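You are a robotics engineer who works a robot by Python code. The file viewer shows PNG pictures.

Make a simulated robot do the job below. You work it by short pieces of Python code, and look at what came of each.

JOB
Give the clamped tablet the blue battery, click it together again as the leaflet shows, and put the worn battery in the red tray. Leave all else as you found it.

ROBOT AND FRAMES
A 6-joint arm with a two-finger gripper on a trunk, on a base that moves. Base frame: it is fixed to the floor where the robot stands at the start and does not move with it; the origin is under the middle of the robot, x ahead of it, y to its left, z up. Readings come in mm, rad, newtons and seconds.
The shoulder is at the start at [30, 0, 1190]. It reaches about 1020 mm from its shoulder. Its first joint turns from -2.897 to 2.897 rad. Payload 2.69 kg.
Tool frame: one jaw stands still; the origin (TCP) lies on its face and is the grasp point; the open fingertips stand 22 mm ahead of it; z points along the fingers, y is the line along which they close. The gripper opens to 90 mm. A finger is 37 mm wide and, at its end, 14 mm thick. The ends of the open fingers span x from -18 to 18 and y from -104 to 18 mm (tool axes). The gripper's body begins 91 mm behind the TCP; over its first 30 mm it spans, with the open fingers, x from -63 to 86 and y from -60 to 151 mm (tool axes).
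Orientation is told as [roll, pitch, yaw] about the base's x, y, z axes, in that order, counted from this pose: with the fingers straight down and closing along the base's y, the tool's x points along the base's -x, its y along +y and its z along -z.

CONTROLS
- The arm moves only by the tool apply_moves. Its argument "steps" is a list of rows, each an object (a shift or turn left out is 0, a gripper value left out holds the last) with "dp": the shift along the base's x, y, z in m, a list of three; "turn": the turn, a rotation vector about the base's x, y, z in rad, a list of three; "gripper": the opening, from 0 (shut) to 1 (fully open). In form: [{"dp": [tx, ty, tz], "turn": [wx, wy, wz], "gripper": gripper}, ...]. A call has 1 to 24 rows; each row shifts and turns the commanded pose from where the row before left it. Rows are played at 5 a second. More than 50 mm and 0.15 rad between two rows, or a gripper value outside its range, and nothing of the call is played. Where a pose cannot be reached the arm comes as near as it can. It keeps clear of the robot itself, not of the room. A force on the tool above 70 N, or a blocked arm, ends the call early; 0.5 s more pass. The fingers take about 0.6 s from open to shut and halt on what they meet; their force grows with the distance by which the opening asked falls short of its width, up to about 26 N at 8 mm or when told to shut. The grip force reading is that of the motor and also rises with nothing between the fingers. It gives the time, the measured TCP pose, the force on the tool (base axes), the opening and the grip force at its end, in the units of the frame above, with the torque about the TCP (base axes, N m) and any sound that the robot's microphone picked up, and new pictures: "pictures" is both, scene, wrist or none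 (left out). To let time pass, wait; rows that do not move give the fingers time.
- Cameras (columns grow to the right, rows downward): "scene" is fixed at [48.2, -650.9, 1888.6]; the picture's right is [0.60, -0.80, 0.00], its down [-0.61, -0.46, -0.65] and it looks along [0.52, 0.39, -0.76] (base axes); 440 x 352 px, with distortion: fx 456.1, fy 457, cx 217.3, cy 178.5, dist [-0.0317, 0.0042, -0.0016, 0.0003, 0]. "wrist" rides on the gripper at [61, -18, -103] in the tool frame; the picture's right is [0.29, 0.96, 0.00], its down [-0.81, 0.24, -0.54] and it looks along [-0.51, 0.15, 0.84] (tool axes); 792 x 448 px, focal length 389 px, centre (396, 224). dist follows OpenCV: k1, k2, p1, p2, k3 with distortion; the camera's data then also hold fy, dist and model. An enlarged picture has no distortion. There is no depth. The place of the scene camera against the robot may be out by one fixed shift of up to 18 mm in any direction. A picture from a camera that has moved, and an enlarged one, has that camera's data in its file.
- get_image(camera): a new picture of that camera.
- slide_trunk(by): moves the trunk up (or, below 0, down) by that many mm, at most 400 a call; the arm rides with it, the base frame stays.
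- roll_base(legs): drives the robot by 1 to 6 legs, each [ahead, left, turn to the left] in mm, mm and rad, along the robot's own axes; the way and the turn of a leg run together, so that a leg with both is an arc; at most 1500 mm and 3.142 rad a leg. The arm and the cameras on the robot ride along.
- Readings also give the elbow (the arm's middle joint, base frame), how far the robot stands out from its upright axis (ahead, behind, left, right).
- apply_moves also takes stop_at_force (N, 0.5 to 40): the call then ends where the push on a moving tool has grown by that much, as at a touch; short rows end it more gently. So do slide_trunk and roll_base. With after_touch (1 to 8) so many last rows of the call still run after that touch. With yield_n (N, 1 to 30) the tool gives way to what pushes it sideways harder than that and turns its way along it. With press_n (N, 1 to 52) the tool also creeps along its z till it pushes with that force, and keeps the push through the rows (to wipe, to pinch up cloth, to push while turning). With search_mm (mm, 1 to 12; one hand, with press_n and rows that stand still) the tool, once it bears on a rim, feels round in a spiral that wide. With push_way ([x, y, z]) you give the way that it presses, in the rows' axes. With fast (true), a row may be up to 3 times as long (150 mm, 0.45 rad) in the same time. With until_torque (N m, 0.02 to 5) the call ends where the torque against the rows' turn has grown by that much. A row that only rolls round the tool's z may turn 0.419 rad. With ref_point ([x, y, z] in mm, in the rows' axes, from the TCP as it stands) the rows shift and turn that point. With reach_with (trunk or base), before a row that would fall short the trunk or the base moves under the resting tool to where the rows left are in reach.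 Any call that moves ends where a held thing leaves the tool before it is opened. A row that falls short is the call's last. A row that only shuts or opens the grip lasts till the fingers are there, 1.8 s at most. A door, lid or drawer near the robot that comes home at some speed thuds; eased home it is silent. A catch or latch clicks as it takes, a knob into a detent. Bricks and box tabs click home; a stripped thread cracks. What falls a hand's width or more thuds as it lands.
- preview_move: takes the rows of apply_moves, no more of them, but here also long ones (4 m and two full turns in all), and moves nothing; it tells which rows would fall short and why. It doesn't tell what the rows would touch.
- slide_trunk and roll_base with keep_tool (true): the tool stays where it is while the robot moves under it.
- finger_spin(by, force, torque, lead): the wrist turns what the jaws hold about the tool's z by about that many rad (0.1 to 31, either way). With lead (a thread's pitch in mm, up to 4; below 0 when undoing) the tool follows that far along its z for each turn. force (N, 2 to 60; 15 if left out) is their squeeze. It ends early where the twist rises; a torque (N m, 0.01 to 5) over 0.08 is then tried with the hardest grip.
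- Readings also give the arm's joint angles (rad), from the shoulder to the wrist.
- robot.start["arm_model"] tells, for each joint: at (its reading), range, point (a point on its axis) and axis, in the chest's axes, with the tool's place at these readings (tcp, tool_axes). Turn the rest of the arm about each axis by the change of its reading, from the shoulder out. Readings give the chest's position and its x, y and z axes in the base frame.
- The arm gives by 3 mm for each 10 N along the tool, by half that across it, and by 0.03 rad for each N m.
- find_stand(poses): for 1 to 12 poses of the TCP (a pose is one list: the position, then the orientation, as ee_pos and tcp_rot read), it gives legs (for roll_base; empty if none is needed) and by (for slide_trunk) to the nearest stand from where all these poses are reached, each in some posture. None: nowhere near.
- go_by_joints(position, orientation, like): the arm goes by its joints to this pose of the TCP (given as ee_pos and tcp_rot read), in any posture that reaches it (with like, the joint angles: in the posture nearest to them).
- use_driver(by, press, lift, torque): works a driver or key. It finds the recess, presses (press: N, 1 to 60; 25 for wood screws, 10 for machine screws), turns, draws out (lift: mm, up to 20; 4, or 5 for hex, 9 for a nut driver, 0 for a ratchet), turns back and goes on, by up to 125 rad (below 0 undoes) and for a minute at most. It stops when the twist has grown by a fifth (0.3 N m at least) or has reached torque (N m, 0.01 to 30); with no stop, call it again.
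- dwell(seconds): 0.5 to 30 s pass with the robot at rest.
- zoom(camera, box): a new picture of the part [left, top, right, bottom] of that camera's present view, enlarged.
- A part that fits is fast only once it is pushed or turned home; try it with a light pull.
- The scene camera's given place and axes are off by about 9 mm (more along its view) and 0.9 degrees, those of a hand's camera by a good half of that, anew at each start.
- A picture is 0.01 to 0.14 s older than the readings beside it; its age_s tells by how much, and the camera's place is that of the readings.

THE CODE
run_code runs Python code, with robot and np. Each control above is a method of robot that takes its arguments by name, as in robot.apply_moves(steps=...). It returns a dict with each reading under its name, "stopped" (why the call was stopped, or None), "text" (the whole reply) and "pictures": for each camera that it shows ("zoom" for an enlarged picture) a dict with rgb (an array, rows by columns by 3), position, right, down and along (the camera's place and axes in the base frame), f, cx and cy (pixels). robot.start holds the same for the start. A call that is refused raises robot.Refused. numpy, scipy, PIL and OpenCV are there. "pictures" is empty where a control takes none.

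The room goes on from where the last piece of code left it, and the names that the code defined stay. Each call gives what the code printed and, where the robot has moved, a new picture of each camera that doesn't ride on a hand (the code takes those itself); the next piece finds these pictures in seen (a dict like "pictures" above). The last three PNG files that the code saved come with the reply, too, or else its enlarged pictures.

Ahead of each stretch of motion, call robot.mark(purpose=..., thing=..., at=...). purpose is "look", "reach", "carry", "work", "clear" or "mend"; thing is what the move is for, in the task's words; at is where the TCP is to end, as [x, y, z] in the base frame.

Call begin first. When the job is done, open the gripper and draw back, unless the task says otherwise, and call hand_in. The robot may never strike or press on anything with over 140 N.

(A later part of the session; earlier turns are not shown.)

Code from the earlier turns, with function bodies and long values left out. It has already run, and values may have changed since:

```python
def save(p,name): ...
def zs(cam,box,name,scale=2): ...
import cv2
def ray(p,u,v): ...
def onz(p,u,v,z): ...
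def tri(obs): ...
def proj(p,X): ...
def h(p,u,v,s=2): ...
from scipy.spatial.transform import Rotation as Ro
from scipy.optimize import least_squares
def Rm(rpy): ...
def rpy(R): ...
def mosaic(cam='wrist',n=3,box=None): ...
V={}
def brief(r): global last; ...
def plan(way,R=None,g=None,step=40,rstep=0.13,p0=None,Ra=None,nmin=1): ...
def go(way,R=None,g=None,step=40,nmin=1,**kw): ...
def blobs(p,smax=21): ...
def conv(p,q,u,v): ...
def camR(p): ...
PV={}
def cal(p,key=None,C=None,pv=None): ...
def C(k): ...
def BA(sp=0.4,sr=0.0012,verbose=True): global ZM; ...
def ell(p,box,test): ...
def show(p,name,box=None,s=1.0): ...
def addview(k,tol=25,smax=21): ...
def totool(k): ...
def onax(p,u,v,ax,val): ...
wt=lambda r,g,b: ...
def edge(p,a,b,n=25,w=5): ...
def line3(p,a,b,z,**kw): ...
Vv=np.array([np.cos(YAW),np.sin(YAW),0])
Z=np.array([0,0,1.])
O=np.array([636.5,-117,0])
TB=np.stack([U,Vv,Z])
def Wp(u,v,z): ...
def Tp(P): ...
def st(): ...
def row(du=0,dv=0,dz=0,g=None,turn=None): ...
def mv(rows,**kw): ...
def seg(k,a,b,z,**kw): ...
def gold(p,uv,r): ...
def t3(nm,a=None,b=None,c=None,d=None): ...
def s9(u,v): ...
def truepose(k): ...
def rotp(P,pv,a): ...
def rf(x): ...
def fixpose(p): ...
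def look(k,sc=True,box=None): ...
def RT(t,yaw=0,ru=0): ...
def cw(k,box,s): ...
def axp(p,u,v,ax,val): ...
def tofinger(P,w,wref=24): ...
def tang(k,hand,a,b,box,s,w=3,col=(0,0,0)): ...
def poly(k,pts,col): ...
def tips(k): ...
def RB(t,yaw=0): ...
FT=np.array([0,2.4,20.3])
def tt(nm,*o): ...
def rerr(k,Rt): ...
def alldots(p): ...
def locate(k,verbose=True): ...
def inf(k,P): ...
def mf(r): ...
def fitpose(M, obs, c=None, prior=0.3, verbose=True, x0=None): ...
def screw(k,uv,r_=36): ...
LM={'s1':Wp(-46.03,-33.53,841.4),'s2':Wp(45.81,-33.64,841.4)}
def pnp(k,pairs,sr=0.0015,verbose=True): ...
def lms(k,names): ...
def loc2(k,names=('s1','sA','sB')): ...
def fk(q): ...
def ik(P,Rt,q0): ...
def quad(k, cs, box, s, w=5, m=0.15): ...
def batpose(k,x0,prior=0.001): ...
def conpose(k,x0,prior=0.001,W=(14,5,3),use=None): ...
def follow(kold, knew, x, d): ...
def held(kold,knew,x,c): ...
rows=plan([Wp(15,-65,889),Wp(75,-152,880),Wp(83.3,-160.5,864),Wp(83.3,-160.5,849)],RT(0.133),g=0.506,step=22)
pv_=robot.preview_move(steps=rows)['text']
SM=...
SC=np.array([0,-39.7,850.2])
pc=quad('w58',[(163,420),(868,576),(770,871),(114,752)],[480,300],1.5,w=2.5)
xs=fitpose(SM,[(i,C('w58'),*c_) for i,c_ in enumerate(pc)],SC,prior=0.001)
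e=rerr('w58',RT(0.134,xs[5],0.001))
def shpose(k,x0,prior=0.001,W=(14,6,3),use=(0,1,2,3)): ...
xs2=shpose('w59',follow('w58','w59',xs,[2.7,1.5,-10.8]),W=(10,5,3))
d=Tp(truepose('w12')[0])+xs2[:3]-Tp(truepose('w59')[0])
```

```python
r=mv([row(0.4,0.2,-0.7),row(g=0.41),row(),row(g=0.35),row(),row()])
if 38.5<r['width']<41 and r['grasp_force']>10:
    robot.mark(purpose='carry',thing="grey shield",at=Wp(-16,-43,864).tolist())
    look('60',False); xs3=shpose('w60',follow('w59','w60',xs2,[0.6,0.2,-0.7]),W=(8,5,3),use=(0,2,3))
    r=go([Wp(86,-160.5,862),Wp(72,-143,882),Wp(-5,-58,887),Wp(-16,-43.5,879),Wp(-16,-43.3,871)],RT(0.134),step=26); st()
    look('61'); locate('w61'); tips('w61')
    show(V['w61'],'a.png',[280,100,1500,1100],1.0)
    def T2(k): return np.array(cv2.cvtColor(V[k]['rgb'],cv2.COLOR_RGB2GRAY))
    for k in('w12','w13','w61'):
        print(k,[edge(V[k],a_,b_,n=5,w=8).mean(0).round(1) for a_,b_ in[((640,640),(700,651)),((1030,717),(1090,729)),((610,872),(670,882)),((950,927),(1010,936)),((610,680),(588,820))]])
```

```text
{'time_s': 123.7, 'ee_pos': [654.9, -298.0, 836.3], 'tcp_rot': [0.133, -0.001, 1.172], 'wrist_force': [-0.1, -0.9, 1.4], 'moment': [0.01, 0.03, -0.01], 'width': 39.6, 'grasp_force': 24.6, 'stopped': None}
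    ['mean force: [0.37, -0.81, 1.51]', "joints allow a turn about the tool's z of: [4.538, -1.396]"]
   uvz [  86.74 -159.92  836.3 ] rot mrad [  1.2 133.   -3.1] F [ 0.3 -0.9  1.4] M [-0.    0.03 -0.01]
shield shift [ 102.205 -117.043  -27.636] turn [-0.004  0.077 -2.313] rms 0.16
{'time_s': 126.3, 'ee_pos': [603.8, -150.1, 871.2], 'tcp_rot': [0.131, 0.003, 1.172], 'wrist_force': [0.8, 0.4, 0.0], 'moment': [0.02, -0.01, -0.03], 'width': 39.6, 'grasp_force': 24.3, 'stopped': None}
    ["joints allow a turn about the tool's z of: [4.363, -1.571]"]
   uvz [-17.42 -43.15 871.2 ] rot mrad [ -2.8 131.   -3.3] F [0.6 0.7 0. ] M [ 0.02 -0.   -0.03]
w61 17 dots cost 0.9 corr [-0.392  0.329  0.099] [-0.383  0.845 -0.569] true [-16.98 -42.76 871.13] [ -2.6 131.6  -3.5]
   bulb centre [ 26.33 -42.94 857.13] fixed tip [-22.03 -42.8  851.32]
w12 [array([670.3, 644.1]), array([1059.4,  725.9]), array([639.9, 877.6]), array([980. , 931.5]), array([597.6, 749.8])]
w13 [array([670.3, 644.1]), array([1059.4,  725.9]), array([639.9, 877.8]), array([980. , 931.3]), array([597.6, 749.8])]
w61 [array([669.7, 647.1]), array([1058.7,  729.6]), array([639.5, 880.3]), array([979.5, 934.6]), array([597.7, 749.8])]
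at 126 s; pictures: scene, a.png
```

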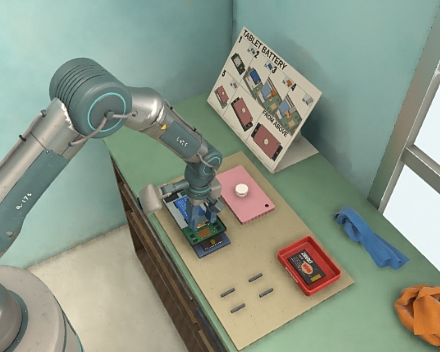

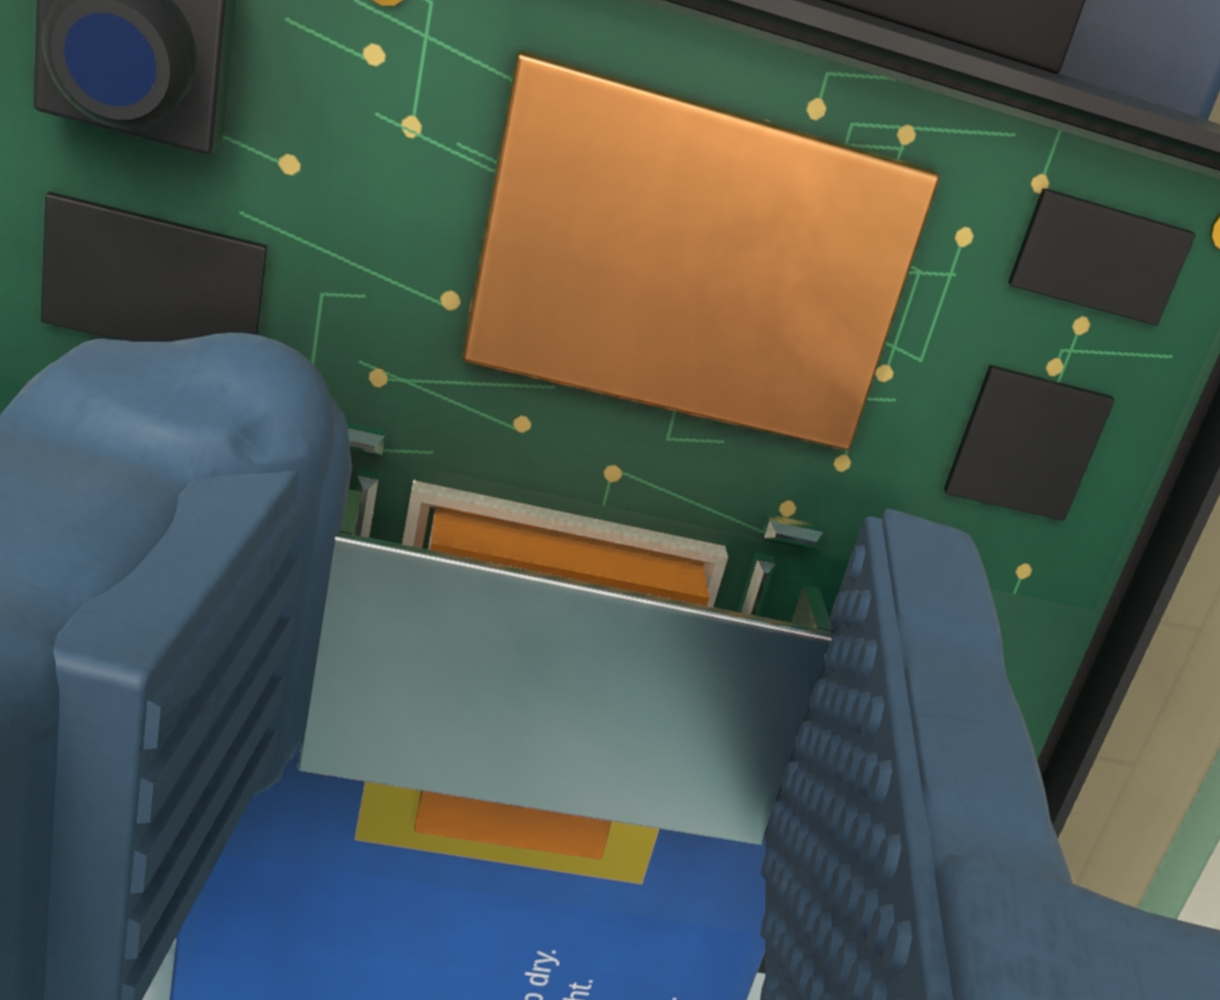

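```python
r=mv([row(1.0,-0.4,-3.8,turn=[0.002,0.001,0])])
look('62',False); locate('w62'); d=np.array([-15.94,-43.3,863.9])-Tp(truepose('w62')[0]); print(d)
if max(abs(d[:2]))<1.0:
    r=mv([row(d[0]*.8,d[1]*.8,-0.5)]+[row(0,0,-0.8)]*7,stop_at_force=4)
    look('63',False); locate('w63'); tips('w63')
    show(V['w63'],'a.png',[280,100,1500,1100],1.0)
else: show(V['w62'],'a.png',[280,100,1500,1100],0.6)
```

```text
{'time_s': 127.1, 'ee_pos': [605.3, -150.8, 868.7], 'tcp_rot': [0.131, 0.003, 1.172], 'wrist_force': [0.1, -0.1, -0.6], 'moment': [0.01, 0.02, -0.01], 'width': 39.6, 'grasp_force': 23.9, 'stopped': None}
    ["joints allow a turn about the tool's z of: [4.363, -1.571]"]
   uvz [-15.76 -43.21 868.7 ] rot mrad [ -2.8 131.   -3.3] F [ 0.1 -0.1 -0.6] M [ 0.    0.02 -0.01]
w62 17 dots cost 1.1 corr [ 0.071 -0.238 -0.741] [-0.853  0.236  0.368] true [-15.1  -42.99 867.39] [ -1.7 131.7  -3.3]
[-0.84 -0.31 -3.49]
{'time_s': 129.2, 'ee_pos': [605.3, -151.0, 864.0], 'tcp_rot': [0.134, 0.002, 1.172], 'wrist_force': [-2.2, -0.5, -1.0], 'moment': [0.05, 0.06, -0.02], 'width': 39.6, 'grasp_force': 24.9, 'stopped': "stopped in row 8: the force on the tool changed by as much as was asked; the commanded pose now lies on the row's line, as far along as the tool got"}
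    ["joints allow a turn about the tool's z of: [4.363, -1.571]", 'heard: snap', "stopped in row 8: the force on the tool changed by as much as was asked; the commanded pose now lies on the row's line, as far along as the tool got"]
   uvz [-15.69 -43.4  864.  ] rot mrad [ -1.8 134.   -3.3] F [-1.8 -1.3 -1. ] M [ 0.02  0.07 -0.02]
w63 16 dots cost 0.5 corr [-0.073 -0.06  -0.378] [-0.628 -0.07  -0.428] true [-15.9  -43.33 863.9 ] [ -1.1 135.3  -3.2]
   bulb centre [ 27.36 -43.48 849.74] fixed tip [-21.02 -43.34 844.11]
at 129 s; pictures: scene, a.png
```

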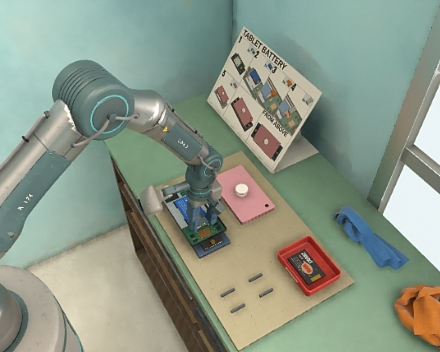

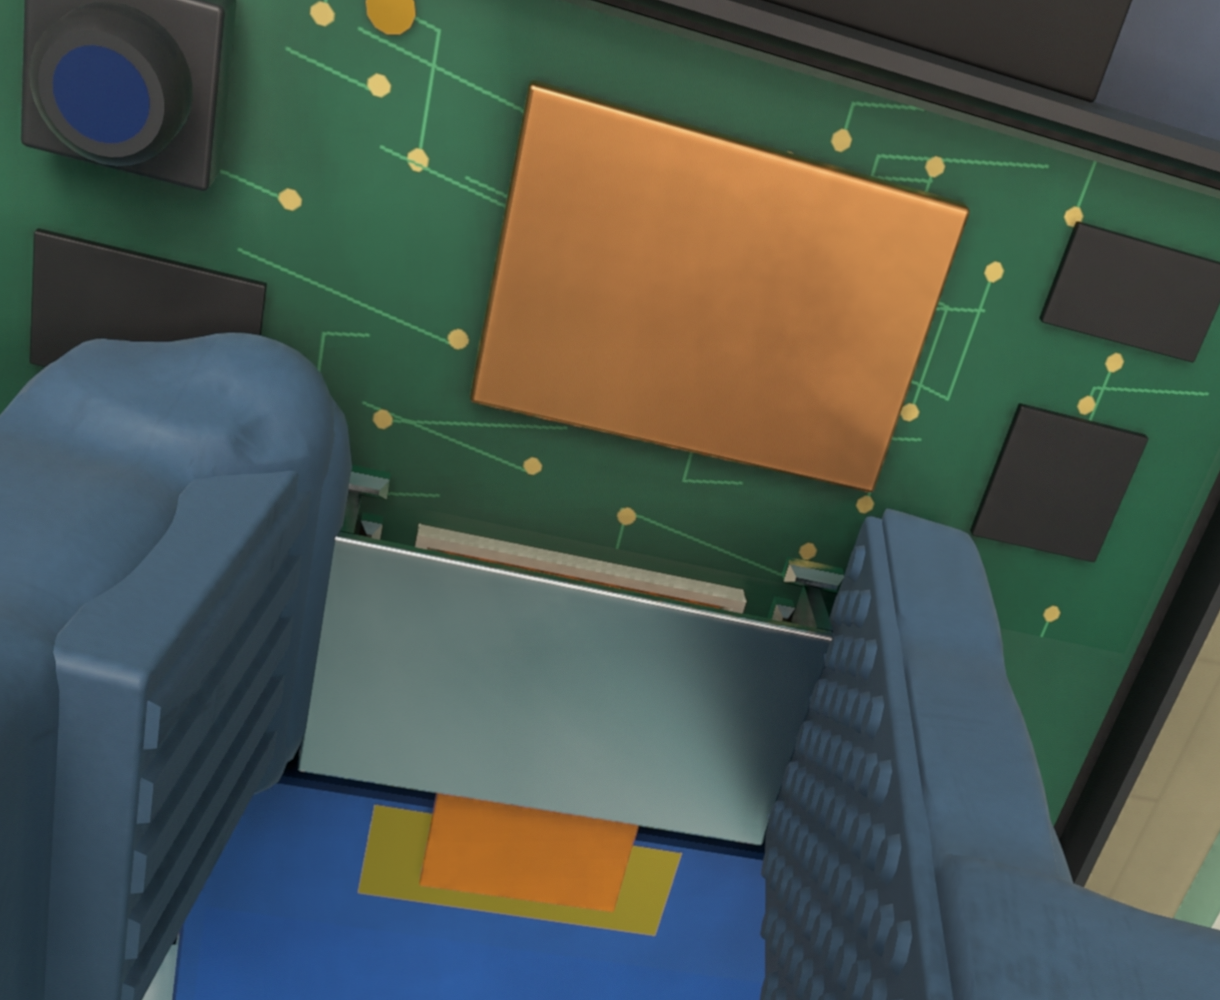

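```python
for k in('w9','w10','w12','w16','w17','w19','w20','w23','w24','w27','w55','w56','w57','w61','w62','w63'):
    out=[]
    B_or=k in('w23','w24','w27','w55','w56','w57')
    try:
        out.append(('end',seg(k,(-7,-16.9),(0 if k in('w56','w57') else 7,-16.9),848.7,w=9)[1]))
        out.append(('t-u',seg(k,(-9.1,-21),(-9.1,-18),848.7 if not B_or else 847.4,w=9)[1]))
        if k not in('w56','w57'): out.append(('t+u',seg(k,(8.6,-21),(8.6,-18),848.7,w=9)[1]))
        if B_or: out.append(('b+u',seg(k,(12,-45.5),(12,-41.5),848.7,w=7)[1])); out.append(('face',seg(k,(-10,-46.6),(10,-46.6),848.7,w=7)[1::4]))
    except Exception as ex: out.append(ex)
    print(k,out)
show(np.hstack([V['w24']['rgb'][500:700,700:1000],V['w56']['rgb'][530:730,1000:1300]]),'a.png',None,2.5)
```

```text
w9 [('end', -16.9), ('t-u', -8.98), ('t+u', 8.87)]
w10 [('end', -16.93), ('t-u', -8.95), ('t+u', 8.9)]
w12 [('end', -16.9), ('t-u', -8.96), ('t+u', 8.84)]
w16 [('end', -16.9), ('t-u', -8.98), ('t+u', 8.84)]
w17 [('end', -16.87), ('t-u', -8.98), ('t+u', 8.87)]
w19 [('end', -16.9), ('t-u', -9.0), ('t+u', 8.85)]
w20 [('end', -16.9), ('t-u', -8.92), ('t+u', 8.92)]
w23 [('end', -16.87), ('t-u', -8.56), ('t+u', 8.79), ('b+u', 12.13), ('face', (-46.62, 0.0))]
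w24 [('end', -16.9), ('t-u', -8.6), ('t+u', 8.68), ('b+u', 12.1), ('face', (-46.64, 0.0))]
w27 [('end', -16.4), ('t-u', -8.53), ('t+u', 8.71), ('b+u', 12.1), ('face', (-46.62, 0.0))]
w55 [('end', -16.66), ('t-u', -8.46), ('t+u', 8.87), ('b+u', 12.36), ('face', (-46.12, 1.9))]
w56 [('end', -17.25), ('t-u', -9.11), ('b+u', 11.81), ('face', (-46.92, 7.1))]
w57 [('end', -17.27), ('t-u', -9.1), ('b+u', 11.82), ('face', (-46.93, 7.6))]
w61 [('end', -17.3), ('t-u', -9.39), ('t+u', 8.62)]
w62 [('end', -17.3), ('t-u', -9.36), ('t+u', 8.44)]
w63 [('end', -17.33), ('t-u', -9.36), ('t+u', 8.45)]
at 129 s; pictures: a.png
```

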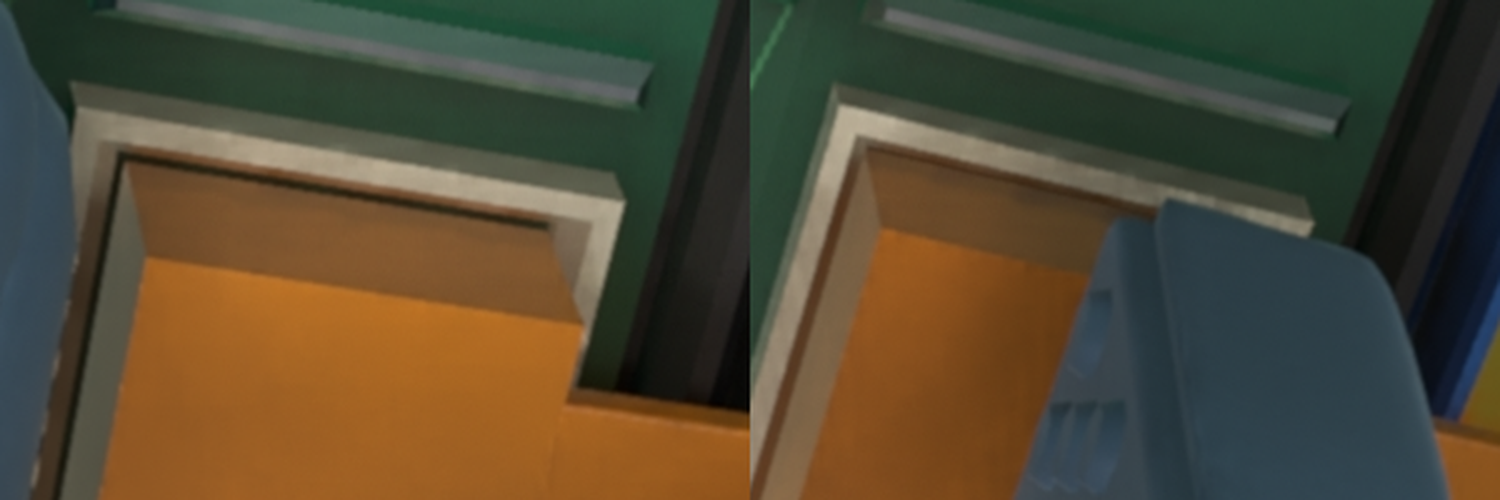

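```python
robot.mark(purpose='work',thing="grey shield (light pull to check the click)",at=Wp(-16,-43.3,864).tolist())
r=mv([row(-0.2,-0.1,1.0),row(),row(),row()]); mf(r)
look('64',False); locate('w64')
show(V['w64'],'a.png',[280,100,1500,1100],0.5)
```

```text
{'time_s': 130.0, 'ee_pos': [605.3, -151.0, 864.0], 'tcp_rot': [0.134, 0.002, 1.172], 'wrist_force': [-1.5, -1.6, -5.7], 'moment': [0.07, 0.06, 0.03], 'width': 39.6, 'grasp_force': 24.7, 'stopped': None}
    ['mean force: [-0.95, -1.38, -4.91]', "joints allow a turn about the tool's z of: [4.363, -1.571]"]
   uvz [-15.69 -43.4  864.  ] rot mrad [ -1.8 134.   -3.3] F [-0.8 -2.1 -5.7] M [0.04 0.08 0.03]
   mean uvz [-0.345 -1.64  -4.91 ]
w64 16 dots cost 0.7 corr [-0.008 -0.041 -0.378] [-0.725 -0.257 -0.413] true [-15.9  -43.33 863.91] [ -1.3 135.8  -3.2]
at 130 s; pictures: scene, a.png
```

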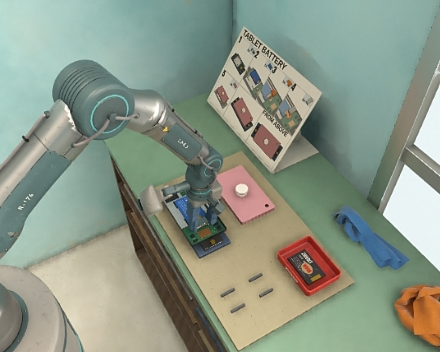

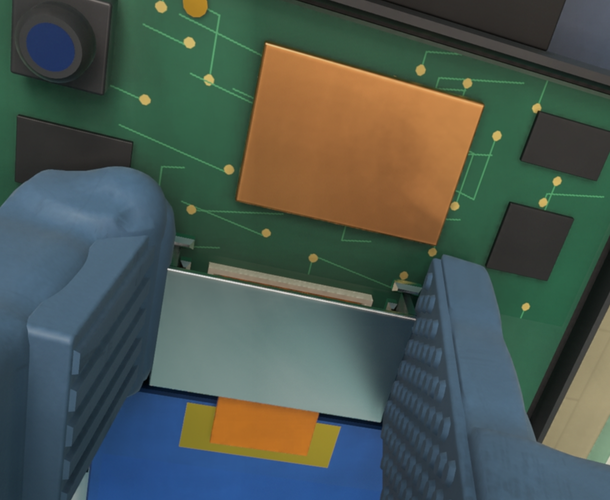

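```python
robot.mark(purpose='clear',thing="grey shield",at=Wp(-18,-43,876).tolist())
r=mv([row(0,-0.3,-1.2),row(),row(g=0.495),row(-1.2,0,0.6),row(-0.5,0,4),row(0,0,8)])
look('65',False); locate('w65'); xs5=shpose('w65',np.zeros(6),W=(6,3)); print(seg('w65',(-2,-17.3),(7,-17.3),848.7,w=9))
tgt=Wp(-5,-6,851.2)-RT(0.07)@FT
robot.mark(purpose='work',thing="orange connector (light touch to check the click)",at=(tgt-2.4*Z).tolist())
p_,R_=truepose('w65')
r=mv(plan([tgt+4*Z-2*Vv,tgt],RT(0.07),p0=p_,Ra=R_,nmin=4))
look('66',False)
def loc3(k):
    PV.pop(k,None); pr=[]
    for n in('s1','s2','sA','sB'):
        try:
            uv=proj(C(k),LM[n]); g_=screw(k,uv,48)
            if np.linalg.norm(g_-uv)<30 and uv[1]>25: pr.append((LM[n],g_))
        except Exception: pass
    print(len(pr),'screws'); pnp(k,pr,sr=0.002); tips(k)
loc3('w66'); print(seg('w66',(0,-17.3),(7,-17.3),848.7,w=9),seg('w66',(8.5,-24),(8.5,-18),848.7,w=9))
show(V['w66'],'a.png',[100,0,1700,1300],0.7)
```

```text
{'time_s': 131.8, 'ee_pos': [602.7, -150.7, 877.2], 'tcp_rot': [0.134, 0.002, 1.172], 'wrist_force': [0.4, -0.8, 0.4], 'moment': [-0.01, -0.01, 0.02], 'width': 44.3, 'grasp_force': 0.1, 'stopped': None}
    ["joints allow a turn about the tool's z of: [4.363, -1.571]"]
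   uvz [-18.2  -44.12 877.2 ] rot mrad [ -1.8 134.   -3.3] F [ 0.7 -0.6  0.4] M [-0.01 -0.01  0.02]
w65 19 dots cost 1.3 corr [ 0.897 -0.027 -0.972] [-0.478  0.98  -0.846] true [-17.55 -43.58 877.49] [ -1.6 134.1  -3.5]
shield shift [-0.001 -0.07   0.098] turn [-0.033 -0.036 -3.653] rms 0.41
('v', -17.29, 'at', 2.5, 'yaw mrad', 10.6, 'mad', 0.01)
{'time_s': 133.1, 'ee_pos': [632.1, -122.0, 871.5], 'tcp_rot': [0.072, 0.003, 1.181], 'wrist_force': [-0.7, -0.2, 0.5], 'moment': [0.0, 0.01, 0.01], 'width': 44.3, 'grasp_force': 0.1, 'stopped': None}
    ["joints allow a turn about the tool's z of: [4.363, -1.571]"]
   uvz [ -2.13  -6.31 871.5 ] rot mrad [-3.2 72.   5.8] F [-0.6 -0.5  0.5] M [-0.    0.01  0.01]
4 screws
w66 cost 1.4 corr [-0.052  0.57  -0.767] [-1.168  0.996  0.96 ] true [ -1.4   -5.75 870.39] [-4.9 71.4  5. ]
   bulb centre [ 47.3   -5.55 858.88] fixed tip [ -5.24  -5.86 850.32]
('v', -17.19, 'at', 3.5, 'yaw mrad', 1.7, 'mad', 0.0) ('u', 8.48, 'at', -21.0, 'yaw mrad', -0.0, 'mad', 0.02)
at 133 s; pictures: scene, a.png
```

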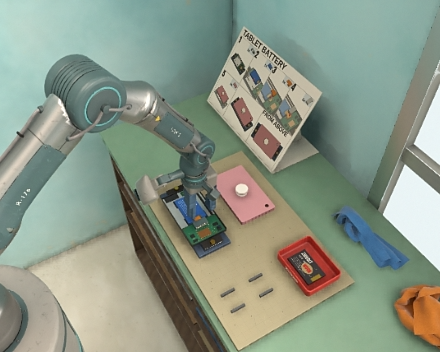

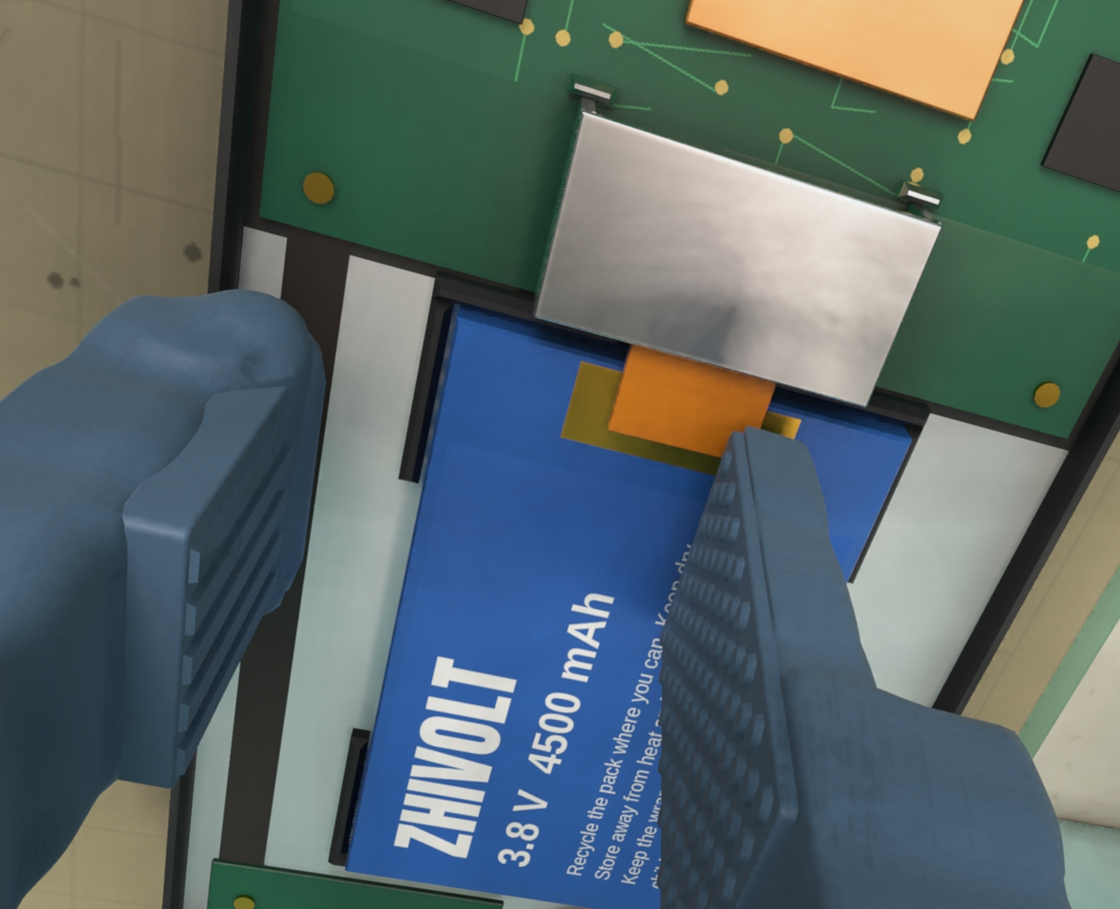

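```python
r=mv([row(0,0,-0.4)]*8,stop_at_force=1.8)
look('67',False); loc3('w67'); print(seg('w67',(0,-17.3),(7,-17.3),848.7,w=9),seg('w67',(8.5,-24),(8.5,-18),848.7,w=9))
r=mv([row(0.3,0,-0.3),row(0.5,0,0),row(0.5,0,0),row(),row(),row()]); mf(r)
look('68',False); loc3('w68'); print(seg('w68',(0,-17.3),(7,-17.3),848.7,w=9),seg('w68',(8.8,-24),(8.8,-18),848.7,w=14))
show(V['w68'],'a.png',[750,350,1350,800],1.5)
```

```text
{'time_s': 135.5, 'ee_pos': [632.6, -122.2, 868.3], 'tcp_rot': [0.072, 0.003, 1.181], 'wrist_force': [0.6, 0.5, 0.6], 'moment': [-0.02, -0.06, 0.01], 'width': 44.3, 'grasp_force': 0.0, 'stopped': "stopped in row 8: the force on the tool changed by as much as was asked; the commanded pose now lies on the row's line, as far along as the tool got"}
    ["joints allow a turn about the tool's z of: [4.363, -1.571]", "stopped in row 8: the force on the tool changed by as much as was asked; the commanded pose now lies on the row's line, as far along as the tool got"]
   uvz [ -1.59  -6.3  868.3 ] rot mrad [-3.2 72.   5.8] F [0.4 0.7 0.6] M [ 0.   -0.06  0.01]
4 screws
w67 cost 1.4 corr [-0.035 -0.241 -0.565] [-0.885  1.108 -2.014] true [ -1.05  -6.16 868.39] [-3.4 72.2  5.6]
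   bulb centre [ 47.63  -5.92 856.84] fixed tip [ -4.91  -6.24 848.32]
('v', -17.2, 'at', 3.5, 'yaw mrad', 3.6, 'mad', 0.0) ('u', 8.5, 'at', -21.0, 'yaw mrad', 8.0, 'mad', 0.01)
{'time_s': 136.9, 'ee_pos': [634.2, -122.2, 868.9], 'tcp_rot': [0.072, 0.003, 1.181], 'wrist_force': [0.6, 0.5, 0.1], 'moment': [0.0, -0.04, 0.03], 'width': 44.3, 'grasp_force': 0.0, 'stopped': None}
    ['mean force: [-0.16, 0.4, 0.58]', "joints allow a turn about the tool's z of: [4.363, -1.571]", 'heard: pop']
   uvz [ -0.12  -5.68 868.9 ] rot mrad [-3.2 72.   5.8] F [0.4 0.7 0.1] M [ 0.02 -0.04  0.03]
   mean uvz [-0.302  0.307  0.58 ]
4 screws
w68 cost 0.9 corr [ 0.414 -0.328  0.744] [-0.756  1.068 -0.088] true [  0.09  -5.95 868.17] [-2.7 73.4  5.4]
   bulb centre [ 48.76  -5.71 856.56] fixed tip [ -3.79  -6.02 848.1 ]
('v', -17.34, 'at', 3.5, 'yaw mrad', 0.0, 'mad', 0.02) ('u', 8.76, 'at', -21.0, 'yaw mrad', -8.0, 'mad', 0.01)
at 137 s; pictures: scene, a.png
```

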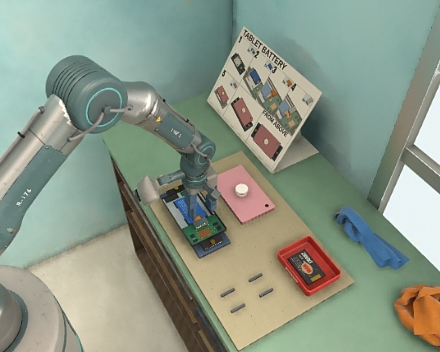

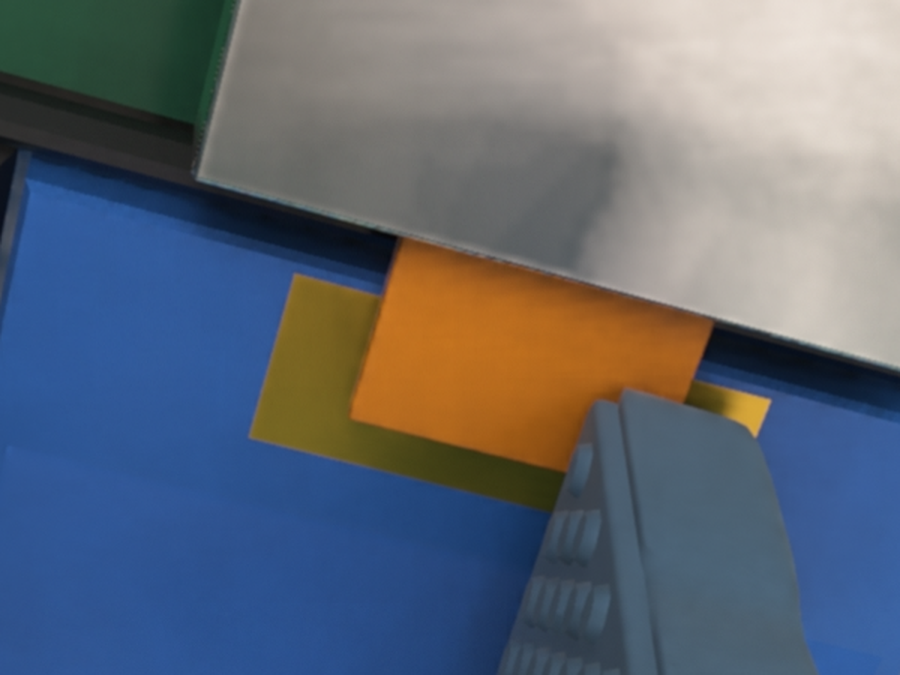

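```python
robot.mark(purpose='mend',thing="grey shield (off again, to re-click the connector)",at=Wp(-16,-43.2,864).tolist())
r=mv([row(0,0,2),row(0,0,5),row()])
if 'snap' not in r['text']:
    p_,R_=truepose('w68')
    r=mv(plan([Wp(-16,-40,876.5),Wp(-17.8,-43.2,874)],RT(0.134,-0.003),p0=p_+6.8*Z,Ra=R_,nmin=4))
look('69',False); locate('w69'); tips('w69'); print(seg('w69',(-7,-17.3),(7,-17.3),848.7,w=9),seg('w69',(8.8,-21),(8.8,-18),848.7,w=9)); xs5=shpose('w69',np.zeros(6),W=(6,3))
show(V['w69'],'a.png',[280,100,1500,1100],0.8)
```

```text
{'time_s': 137.5, 'ee_pos': [634.9, -121.9, 876.1], 'tcp_rot': [0.072, 0.003, 1.181], 'wrist_force': [-0.3, 0.1, 0.1], 'moment': [0.0, -0.05, -0.02], 'width': 44.3, 'grasp_force': 0.0, 'stopped': None}
    ["joints allow a turn about the tool's z of: [4.363, -1.571]", 'heard: snap']
   uvz [  0.41  -5.14 876.1 ] rot mrad [-3.2 72.   5.8] F [-0.3 -0.   0.1] M [ 0.02 -0.05 -0.02]
w69 9 dots cost 0.8 corr [ 0.367 -0.344 -1.471] [ 0.296  0.002 -0.004] true [  0.05  -5.59 875.02] [-4.6 70.4  5.5]
   bulb centre [ 48.75  -5.36 863.56] fixed tip [ -3.77  -5.7  854.94]
('v', -17.25, 'at', 0.0, 'yaw mrad', -3.4, 'mad', 0.01) ('u', 8.73, 'at', -19.5, 'yaw mrad', -0.0, 'mad', 0.02)
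shield shift [-0.15   0.131 -0.822] turn [-0.167  0.131 -0.584] rms 0.63
at 138 s; pictures: scene, a.png
```

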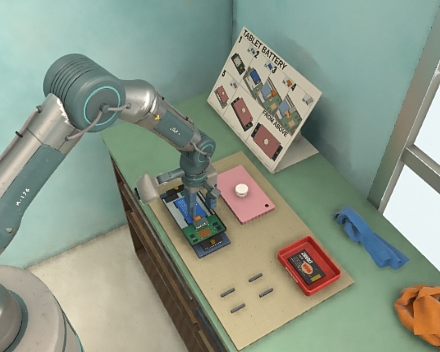

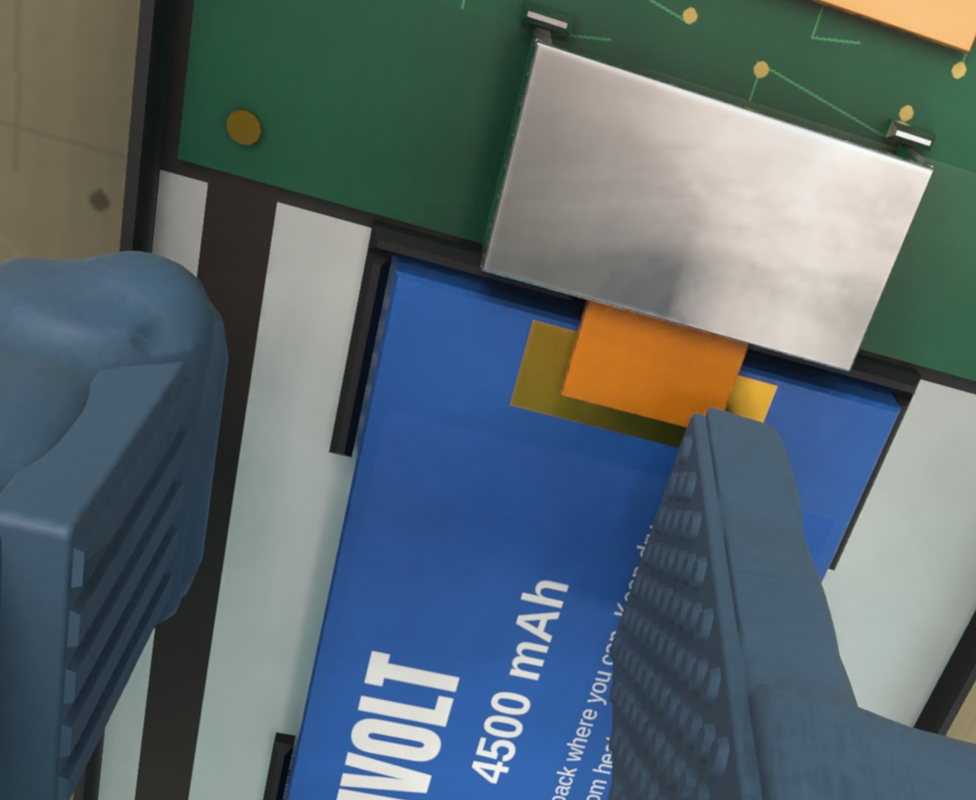

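```python
p_,R_=truepose('w69')
r=mv(plan([Wp(-16,-40,876.5),Wp(-17.8,-43.2,873)],RT(0.134,-0.003),p0=p_,Ra=R_,nmin=4))
look('70',False); locate('w70'); d=np.array([-17.6,-43.2,864.3])-Tp(truepose('w70')[0]); e=rerr('w70',RT(0.134,-0.003)); print(d,e*1e3)
r=mv([row(d[0],d[1],-2,turn=e*0.6),row(0,0,(d[2]+2)/2),row(0,0,(d[2]+2)/2)],stop_at_force=4)
look('71',False); locate('w71'); tips('w71'); d=np.array([-15.95,-43.2,864.0])-Tp(truepose('w71')[0]); print(d)
show(V['w71'],'a.png',[280,100,1500,1100],0.6)
```

```text
{'time_s': 138.7, 'ee_pos': [602.3, -151.5, 873.0], 'tcp_rot': [0.129, -0.003, 1.168], 'wrist_force': [-0.1, -0.1, -0.3], 'moment': [0.01, -0.01, -0.04], 'width': 44.3, 'grasp_force': 0.1, 'stopped': None}
    ["joints allow a turn about the tool's z of: [4.363, -1.571]"]
   uvz [-18.26 -45.02 873.  ] rot mrad [  3.5 129.   -6.9] F [-0.1 -0.1 -0.3] M [ 0.01 -0.01 -0.04]
w70 17 dots cost 1.5 corr [ 0.756  1.122 -0.254] [ 0.124 -0.172  1.525] true [-17.75 -43.62 873.08] [  4.2 128.9 -10. ]
[ 0.15  0.42 -8.78] [-3.741  5.078  7.31 ]
{'time_s': 139.8, 'ee_pos': [603.6, -152.1, 863.3], 'tcp_rot': [0.138, -0.007, 1.174], 'wrist_force': [0.0, -0.9, 0.3], 'moment': [0.02, 0.01, -0.02], 'width': 44.3, 'grasp_force': 0.0, 'stopped': None}
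    ["joints allow a turn about the tool's z of: [4.363, -1.571]"]
   uvz [-16.83 -45.07 863.3 ] rot mrad [  7.1 138.   -0.6] F [ 0.3 -0.8  0.3] M [ 0.01  0.02 -0.02]
w71 17 dots cost 1.2 corr [ 0.862  0.295 -0.239] [-0.74  -0.479 -0.089] true [-17.3  -43.66 864.53] [  7.8 138.5  -0.2]
   bulb centre [ 30.51 -43.59 849.77] fixed tip [-22.48 -43.5  844.75]
[ 1.35  0.46 -0.53]
at 140 s; pictures: scene, a.png
```

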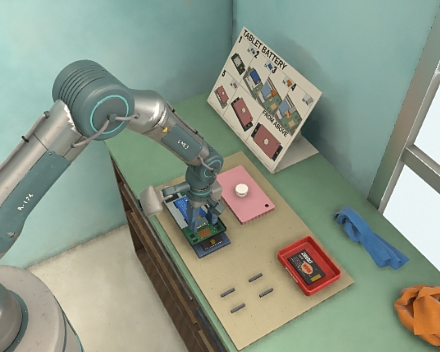

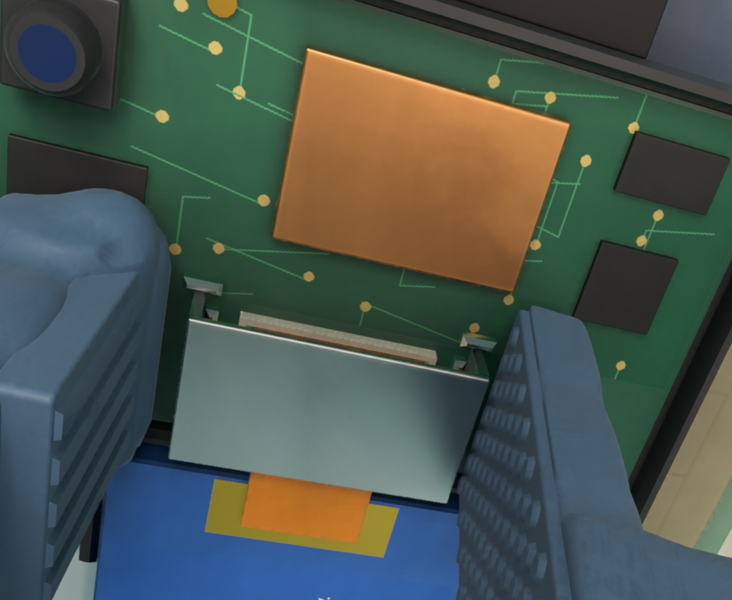

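```python
r=mv([row(1.4,0.4,-0.4),row(),row(g=0.41),row(),row(g=0.34),row(),row()]); mf(r)
look('72',False); locate('w72'); SEAT=truepose('w72')
if 38.5<r['width']<41:
    r=mv([row(0,0,2),row(0,0,2.5),row(0,0,3.5),row(0,0,4)],stop_at_force=25)
    robot.mark(purpose='mend',thing="orange connector (press home)",at=Wp(3.2,-51,871.5).tolist())
    r=mv([row(9.6,-4,0,turn=[-0.005,0,0]),row(9.6,-4,-0.5,turn=[-0.005,0,0])])
    look('73'); locate('w73'); print(Tp(truepose('w73')[0])-Tp(SEAT[0]),rerr('w73',SEAT[1])*1e3)
    show(V['w73'],'a.png',[280,100,1500,1100],0.8); show(V['s73'],'b.png',[230,440,500,680],3)
```

```text
{'time_s': 141.6, 'ee_pos': [604.3, -149.5, 864.3], 'tcp_rot': [0.134, -0.003, 1.175], 'wrist_force': [1.1, 0.5, 0.7], 'moment': [0.04, 0.02, 0.0], 'width': 39.6, 'grasp_force': 24.4, 'stopped': None}
    ['mean force: [-0.07, 0.32, 0.39]', "joints allow a turn about the tool's z of: [4.363, -1.571]"]
   uvz [-17.19 -42.4  864.3 ] rot mrad [  3.  134.    0.1] F [0.8 0.9 0.7] M [0.03 0.03 0.  ]
   mean uvz [-0.188  0.268  0.39 ]
w72 16 dots cost 1.7 corr [-1.156 -0.772 -0.024] [0.071 0.836 1.592] true [-15.94 -42.71 863.99] [  3.3 133.   -1.4]
{'time_s': 142.8, 'ee_pos': [605.3, -149.9, 874.7], 'tcp_rot': [0.134, -0.003, 1.173], 'wrist_force': [0.1, -0.7, 0.2], 'moment': [0.0, 0.01, 0.02], 'width': 39.6, 'grasp_force': 24.5, 'stopped': None}
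    ["joints allow a turn about the tool's z of: [4.363, -1.571]", 'heard: pop']
   uvz [-16.11 -42.38 874.7 ] rot mrad [  3.1 134.   -1.9] F [ 0.4 -0.6  0.2] M [-0.    0.01  0.02]
{'time_s': 143.6, 'ee_pos': [618.8, -165.2, 874.9], 'tcp_rot': [0.136, 0.009, 1.175], 'wrist_force': [-0.6, 0.5, -0.6], 'moment': [-0.02, -0.01, 0.03], 'width': 39.5, 'grasp_force': 24.9, 'stopped': None}
    ["joints allow a turn about the tool's z of: [4.363, -1.571]"]
   uvz [  2.24 -51.3  874.9 ] rot mrad [ -9.  136.   -0.7] F [-0.7  0.2 -0.6] M [-0.01 -0.02  0.03]
w73 19 dots cost 1.9 corr [ 0.718 -0.198  0.321] [-0.04   1.27  -1.253] true [  2.99 -51.67 874.68] [ -7.6 136.8  -1.9]
[18.93 -8.96 10.69] [10.977 -3.854 -0.219]
at 144 s; pictures: scene, a.png, b.png
```

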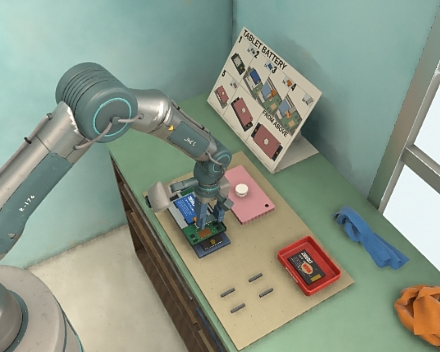

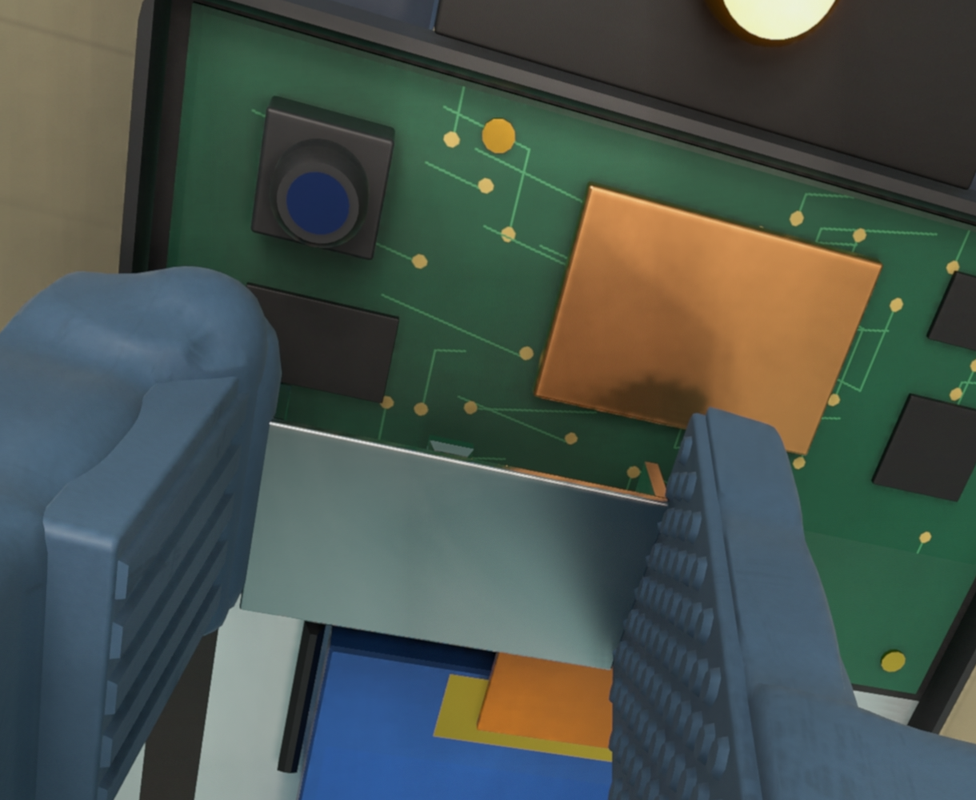

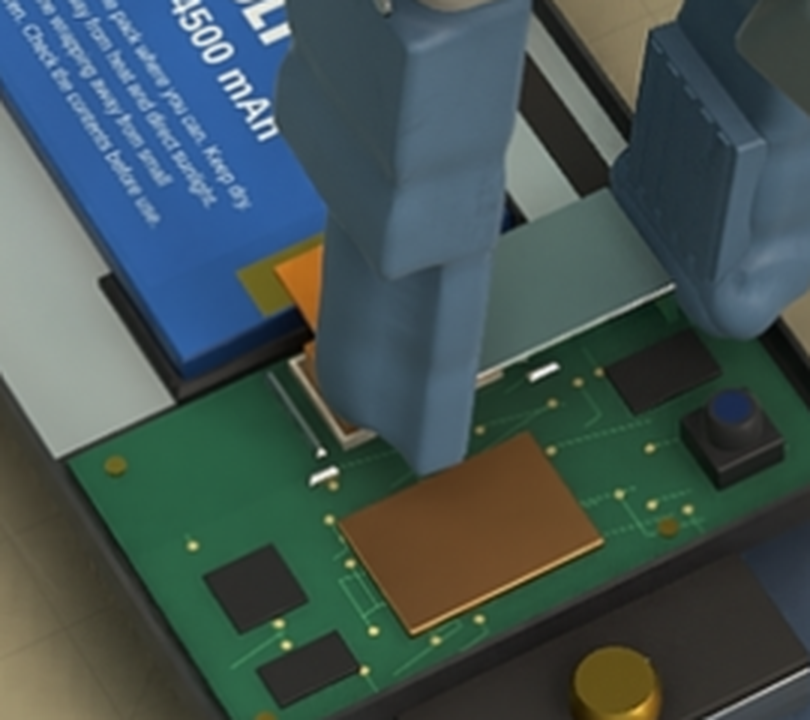

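```python
r=mv([row(0.3,0,-2)]+[row(0,0,-0.9)]*7,stop_at_force=8)
look('74',False); locate('w74'); d74=Tp(truepose('w74')[0])-Tp(SEAT[0]); print(d74,seg('w74',(0,-17.3),(7,-17.3),848.7,w=9),seg('w74',(8.8,-21),(8.8,-18),848.7,w=9))
if 'pop' not in r['text']:
    robot.mark(purpose='mend',thing="grey shield (click on again)",at=SEAT[0].tolist())
    r=mv([row(0,0,4.5),row(-d74[0]/2,-d74[1]/2,0.5,turn=[0.004,-0.001,0]),row(-d74[0]/2,-d74[1]/2,-0.5,turn=[0.004,-0.001,0]),row(0,0,-6)])
    look('75',False); locate('w75'); d=Tp(SEAT[0])-Tp(truepose('w75')[0]); e=rerr('w75',SEAT[1]); print(d,e*1e3)
    for k in('w72','w75'):
        print(k,[edge(V[k],a_,b_,n=5,w=8).mean(0).round(1) for a_,b_ in[((640,640),(700,651)),((1030,717),(1090,729)),((610,872),(670,882)),((950,927),(1010,936)),((610,680),(588,820))]])
    print(seg('w75',(-7,-17.3),(7,-17.3),848.7,w=9),seg('w75',(8.8,-20),(8.8,-18),848.7,w=9))
    show(V['w75'],'a.png',[280,100,1500,1100],0.8)
else: show(V['w74'],'a.png',[280,100,1500,1100],0.8)
```

```text
{'time_s': 145.6, 'ee_pos': [619.7, -165.8, 871.4], 'tcp_rot': [0.136, 0.009, 1.175], 'wrist_force': [0.0, 0.2, 2.0], 'moment': [0.06, 0.0, 0.0], 'width': 39.5, 'grasp_force': 24.6, 'stopped': "stopped in row 7: the force on the tool changed by as much as was asked; the commanded pose now lies on the row's line, as far along as the tool got"}
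    ["joints allow a turn about the tool's z of: [4.363, -1.571]", "stopped in row 7: the force on the tool changed by as much as was asked; the commanded pose now lies on the row's line, as far along as the tool got"]
   uvz [  3.31 -51.5  871.4 ] rot mrad [ -9.  136.   -0.7] F [-0.1  0.2  2. ] M [0.06 0.02 0.  ]
w74 18 dots cost 1.9 corr [-0.169  0.576 -0.32 ] [-0.296  1.34   0.198] true [  3.62 -50.34 872.08] [ -8.1 135.2  -1.5]
[19.56 -7.63  8.09] ('v', -17.4, 'at', 3.5, 'yaw mrad', 0.0, 'mad', 0.0) ('u', 8.77, 'at', -19.5, 'yaw mrad', -0.0, 'mad', 0.0)
{'time_s': 146.9, 'ee_pos': [604.9, -150.0, 870.3], 'tcp_rot': [0.136, -0.005, 1.176], 'wrist_force': [0.1, -0.6, 0.7], 'moment': [-0.02, 0.01, 0.01], 'width': 39.5, 'grasp_force': 24.3, 'stopped': None}
    ["joints allow a turn about the tool's z of: [4.363, -1.571]"]
   uvz [-16.44 -42.63 870.3 ] rot mrad [  4.9 136.    1.2] F [ 0.3 -0.5  0.7] M [-0.02  0.    0.01]
w75 17 dots cost 0.8 corr [-0.621 -0.125  0.385] [-0.242  0.774  0.456] true [-16.1  -42.57 870.18] [  3.  135.8  -1.5]
[ 0.16 -0.14 -6.19] [ 0.38  -2.803  0.085]
w72 [array([671. , 640.1]), array([1060.3,  721.7]), array([640.8, 872. ]), array([980.6, 927.5]), array([598. , 749.8])]
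w75 [array([671. , 640.1]), array([1060.3,  721.7]), array([640.9, 871.8]), array([980.7, 927. ]), array([598.2, 749.9])]
('v', -17.39, 'at', 0.0, 'yaw mrad', 0.0, 'mad', 0.0) ('u', 8.64, 'at', -19.0, 'yaw mrad', -0.0, 'mad', 0.0)
at 147 s; pictures: scene, a.png
```

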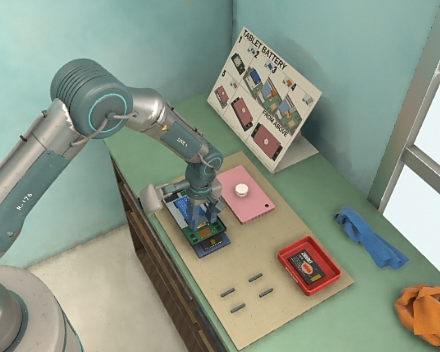

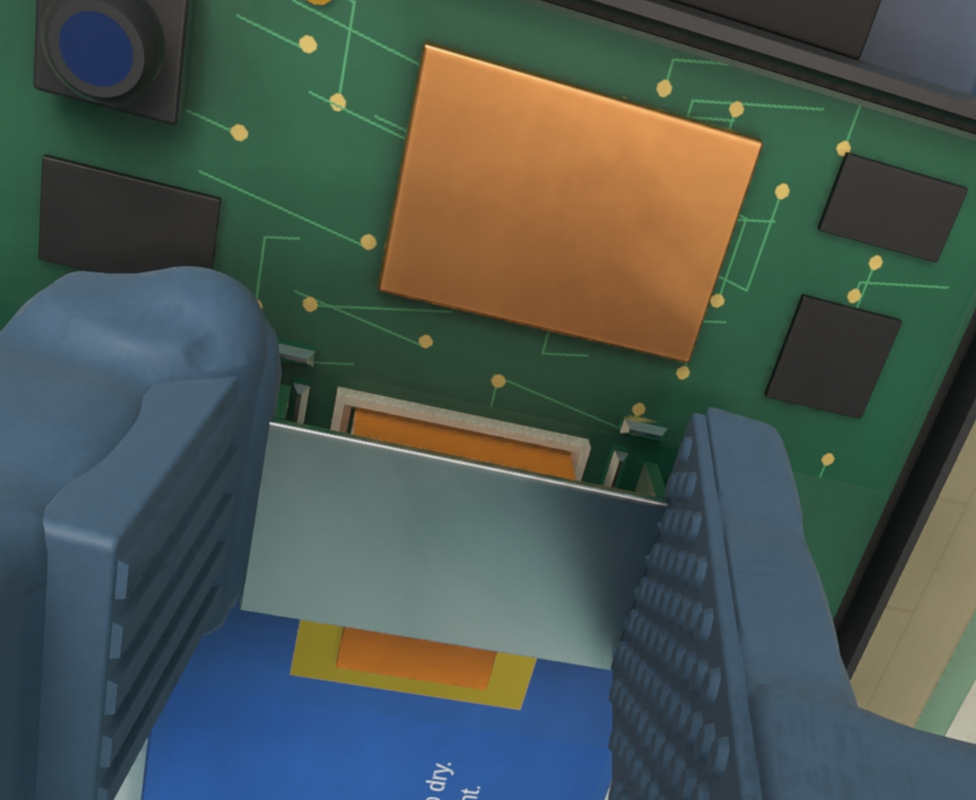

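```python
r=mv([row(0.1,-0.1,-2.5,turn=[0,-0.001,0])]+[row(0,0,-0.9)]*9,stop_at_force=8)
look('76',False); locate('w76'); print(Tp(SEAT[0])-Tp(truepose('w76')[0]),rerr('w76',SEAT[1])*1e3)
show(V['w76'],'a.png',[280,100,1500,1100],0.7)
```

```text
{'time_s': 149.5, 'ee_pos': [605.3, -149.9, 863.8], 'tcp_rot': [0.134, -0.005, 1.176], 'wrist_force': [0.6, 1.0, 1.2], 'moment': [0.03, -0.02, 0.0], 'width': 39.5, 'grasp_force': 25.5, 'stopped': "stopped in row 10: the force on the tool changed by as much as was asked; the commanded pose now lies on the row's line, as far along as the tool got"}
    ["joints allow a turn about the tool's z of: [4.363, -1.571]", 'heard: snap', "stopped in row 10: the force on the tool changed by as much as was asked; the commanded pose now lies on the row's line, as far along as the tool got"]
   uvz [-16.11 -42.38 863.8 ] rot mrad [  4.9 134.    1.2] F [0.2 1.2 1.2] M [ 0.04 -0.01  0.  ]
w76 16 dots cost 1.0 corr [ 0.049 -0.583  0.041] [-0.583  0.696 -1.175] true [-15.88 -42.75 864.04] [  4.3 135.4  -0.1]
[-0.06  0.04 -0.05] [-1.028 -2.402 -1.223]
at 149 s; pictures: scene, a.png
```

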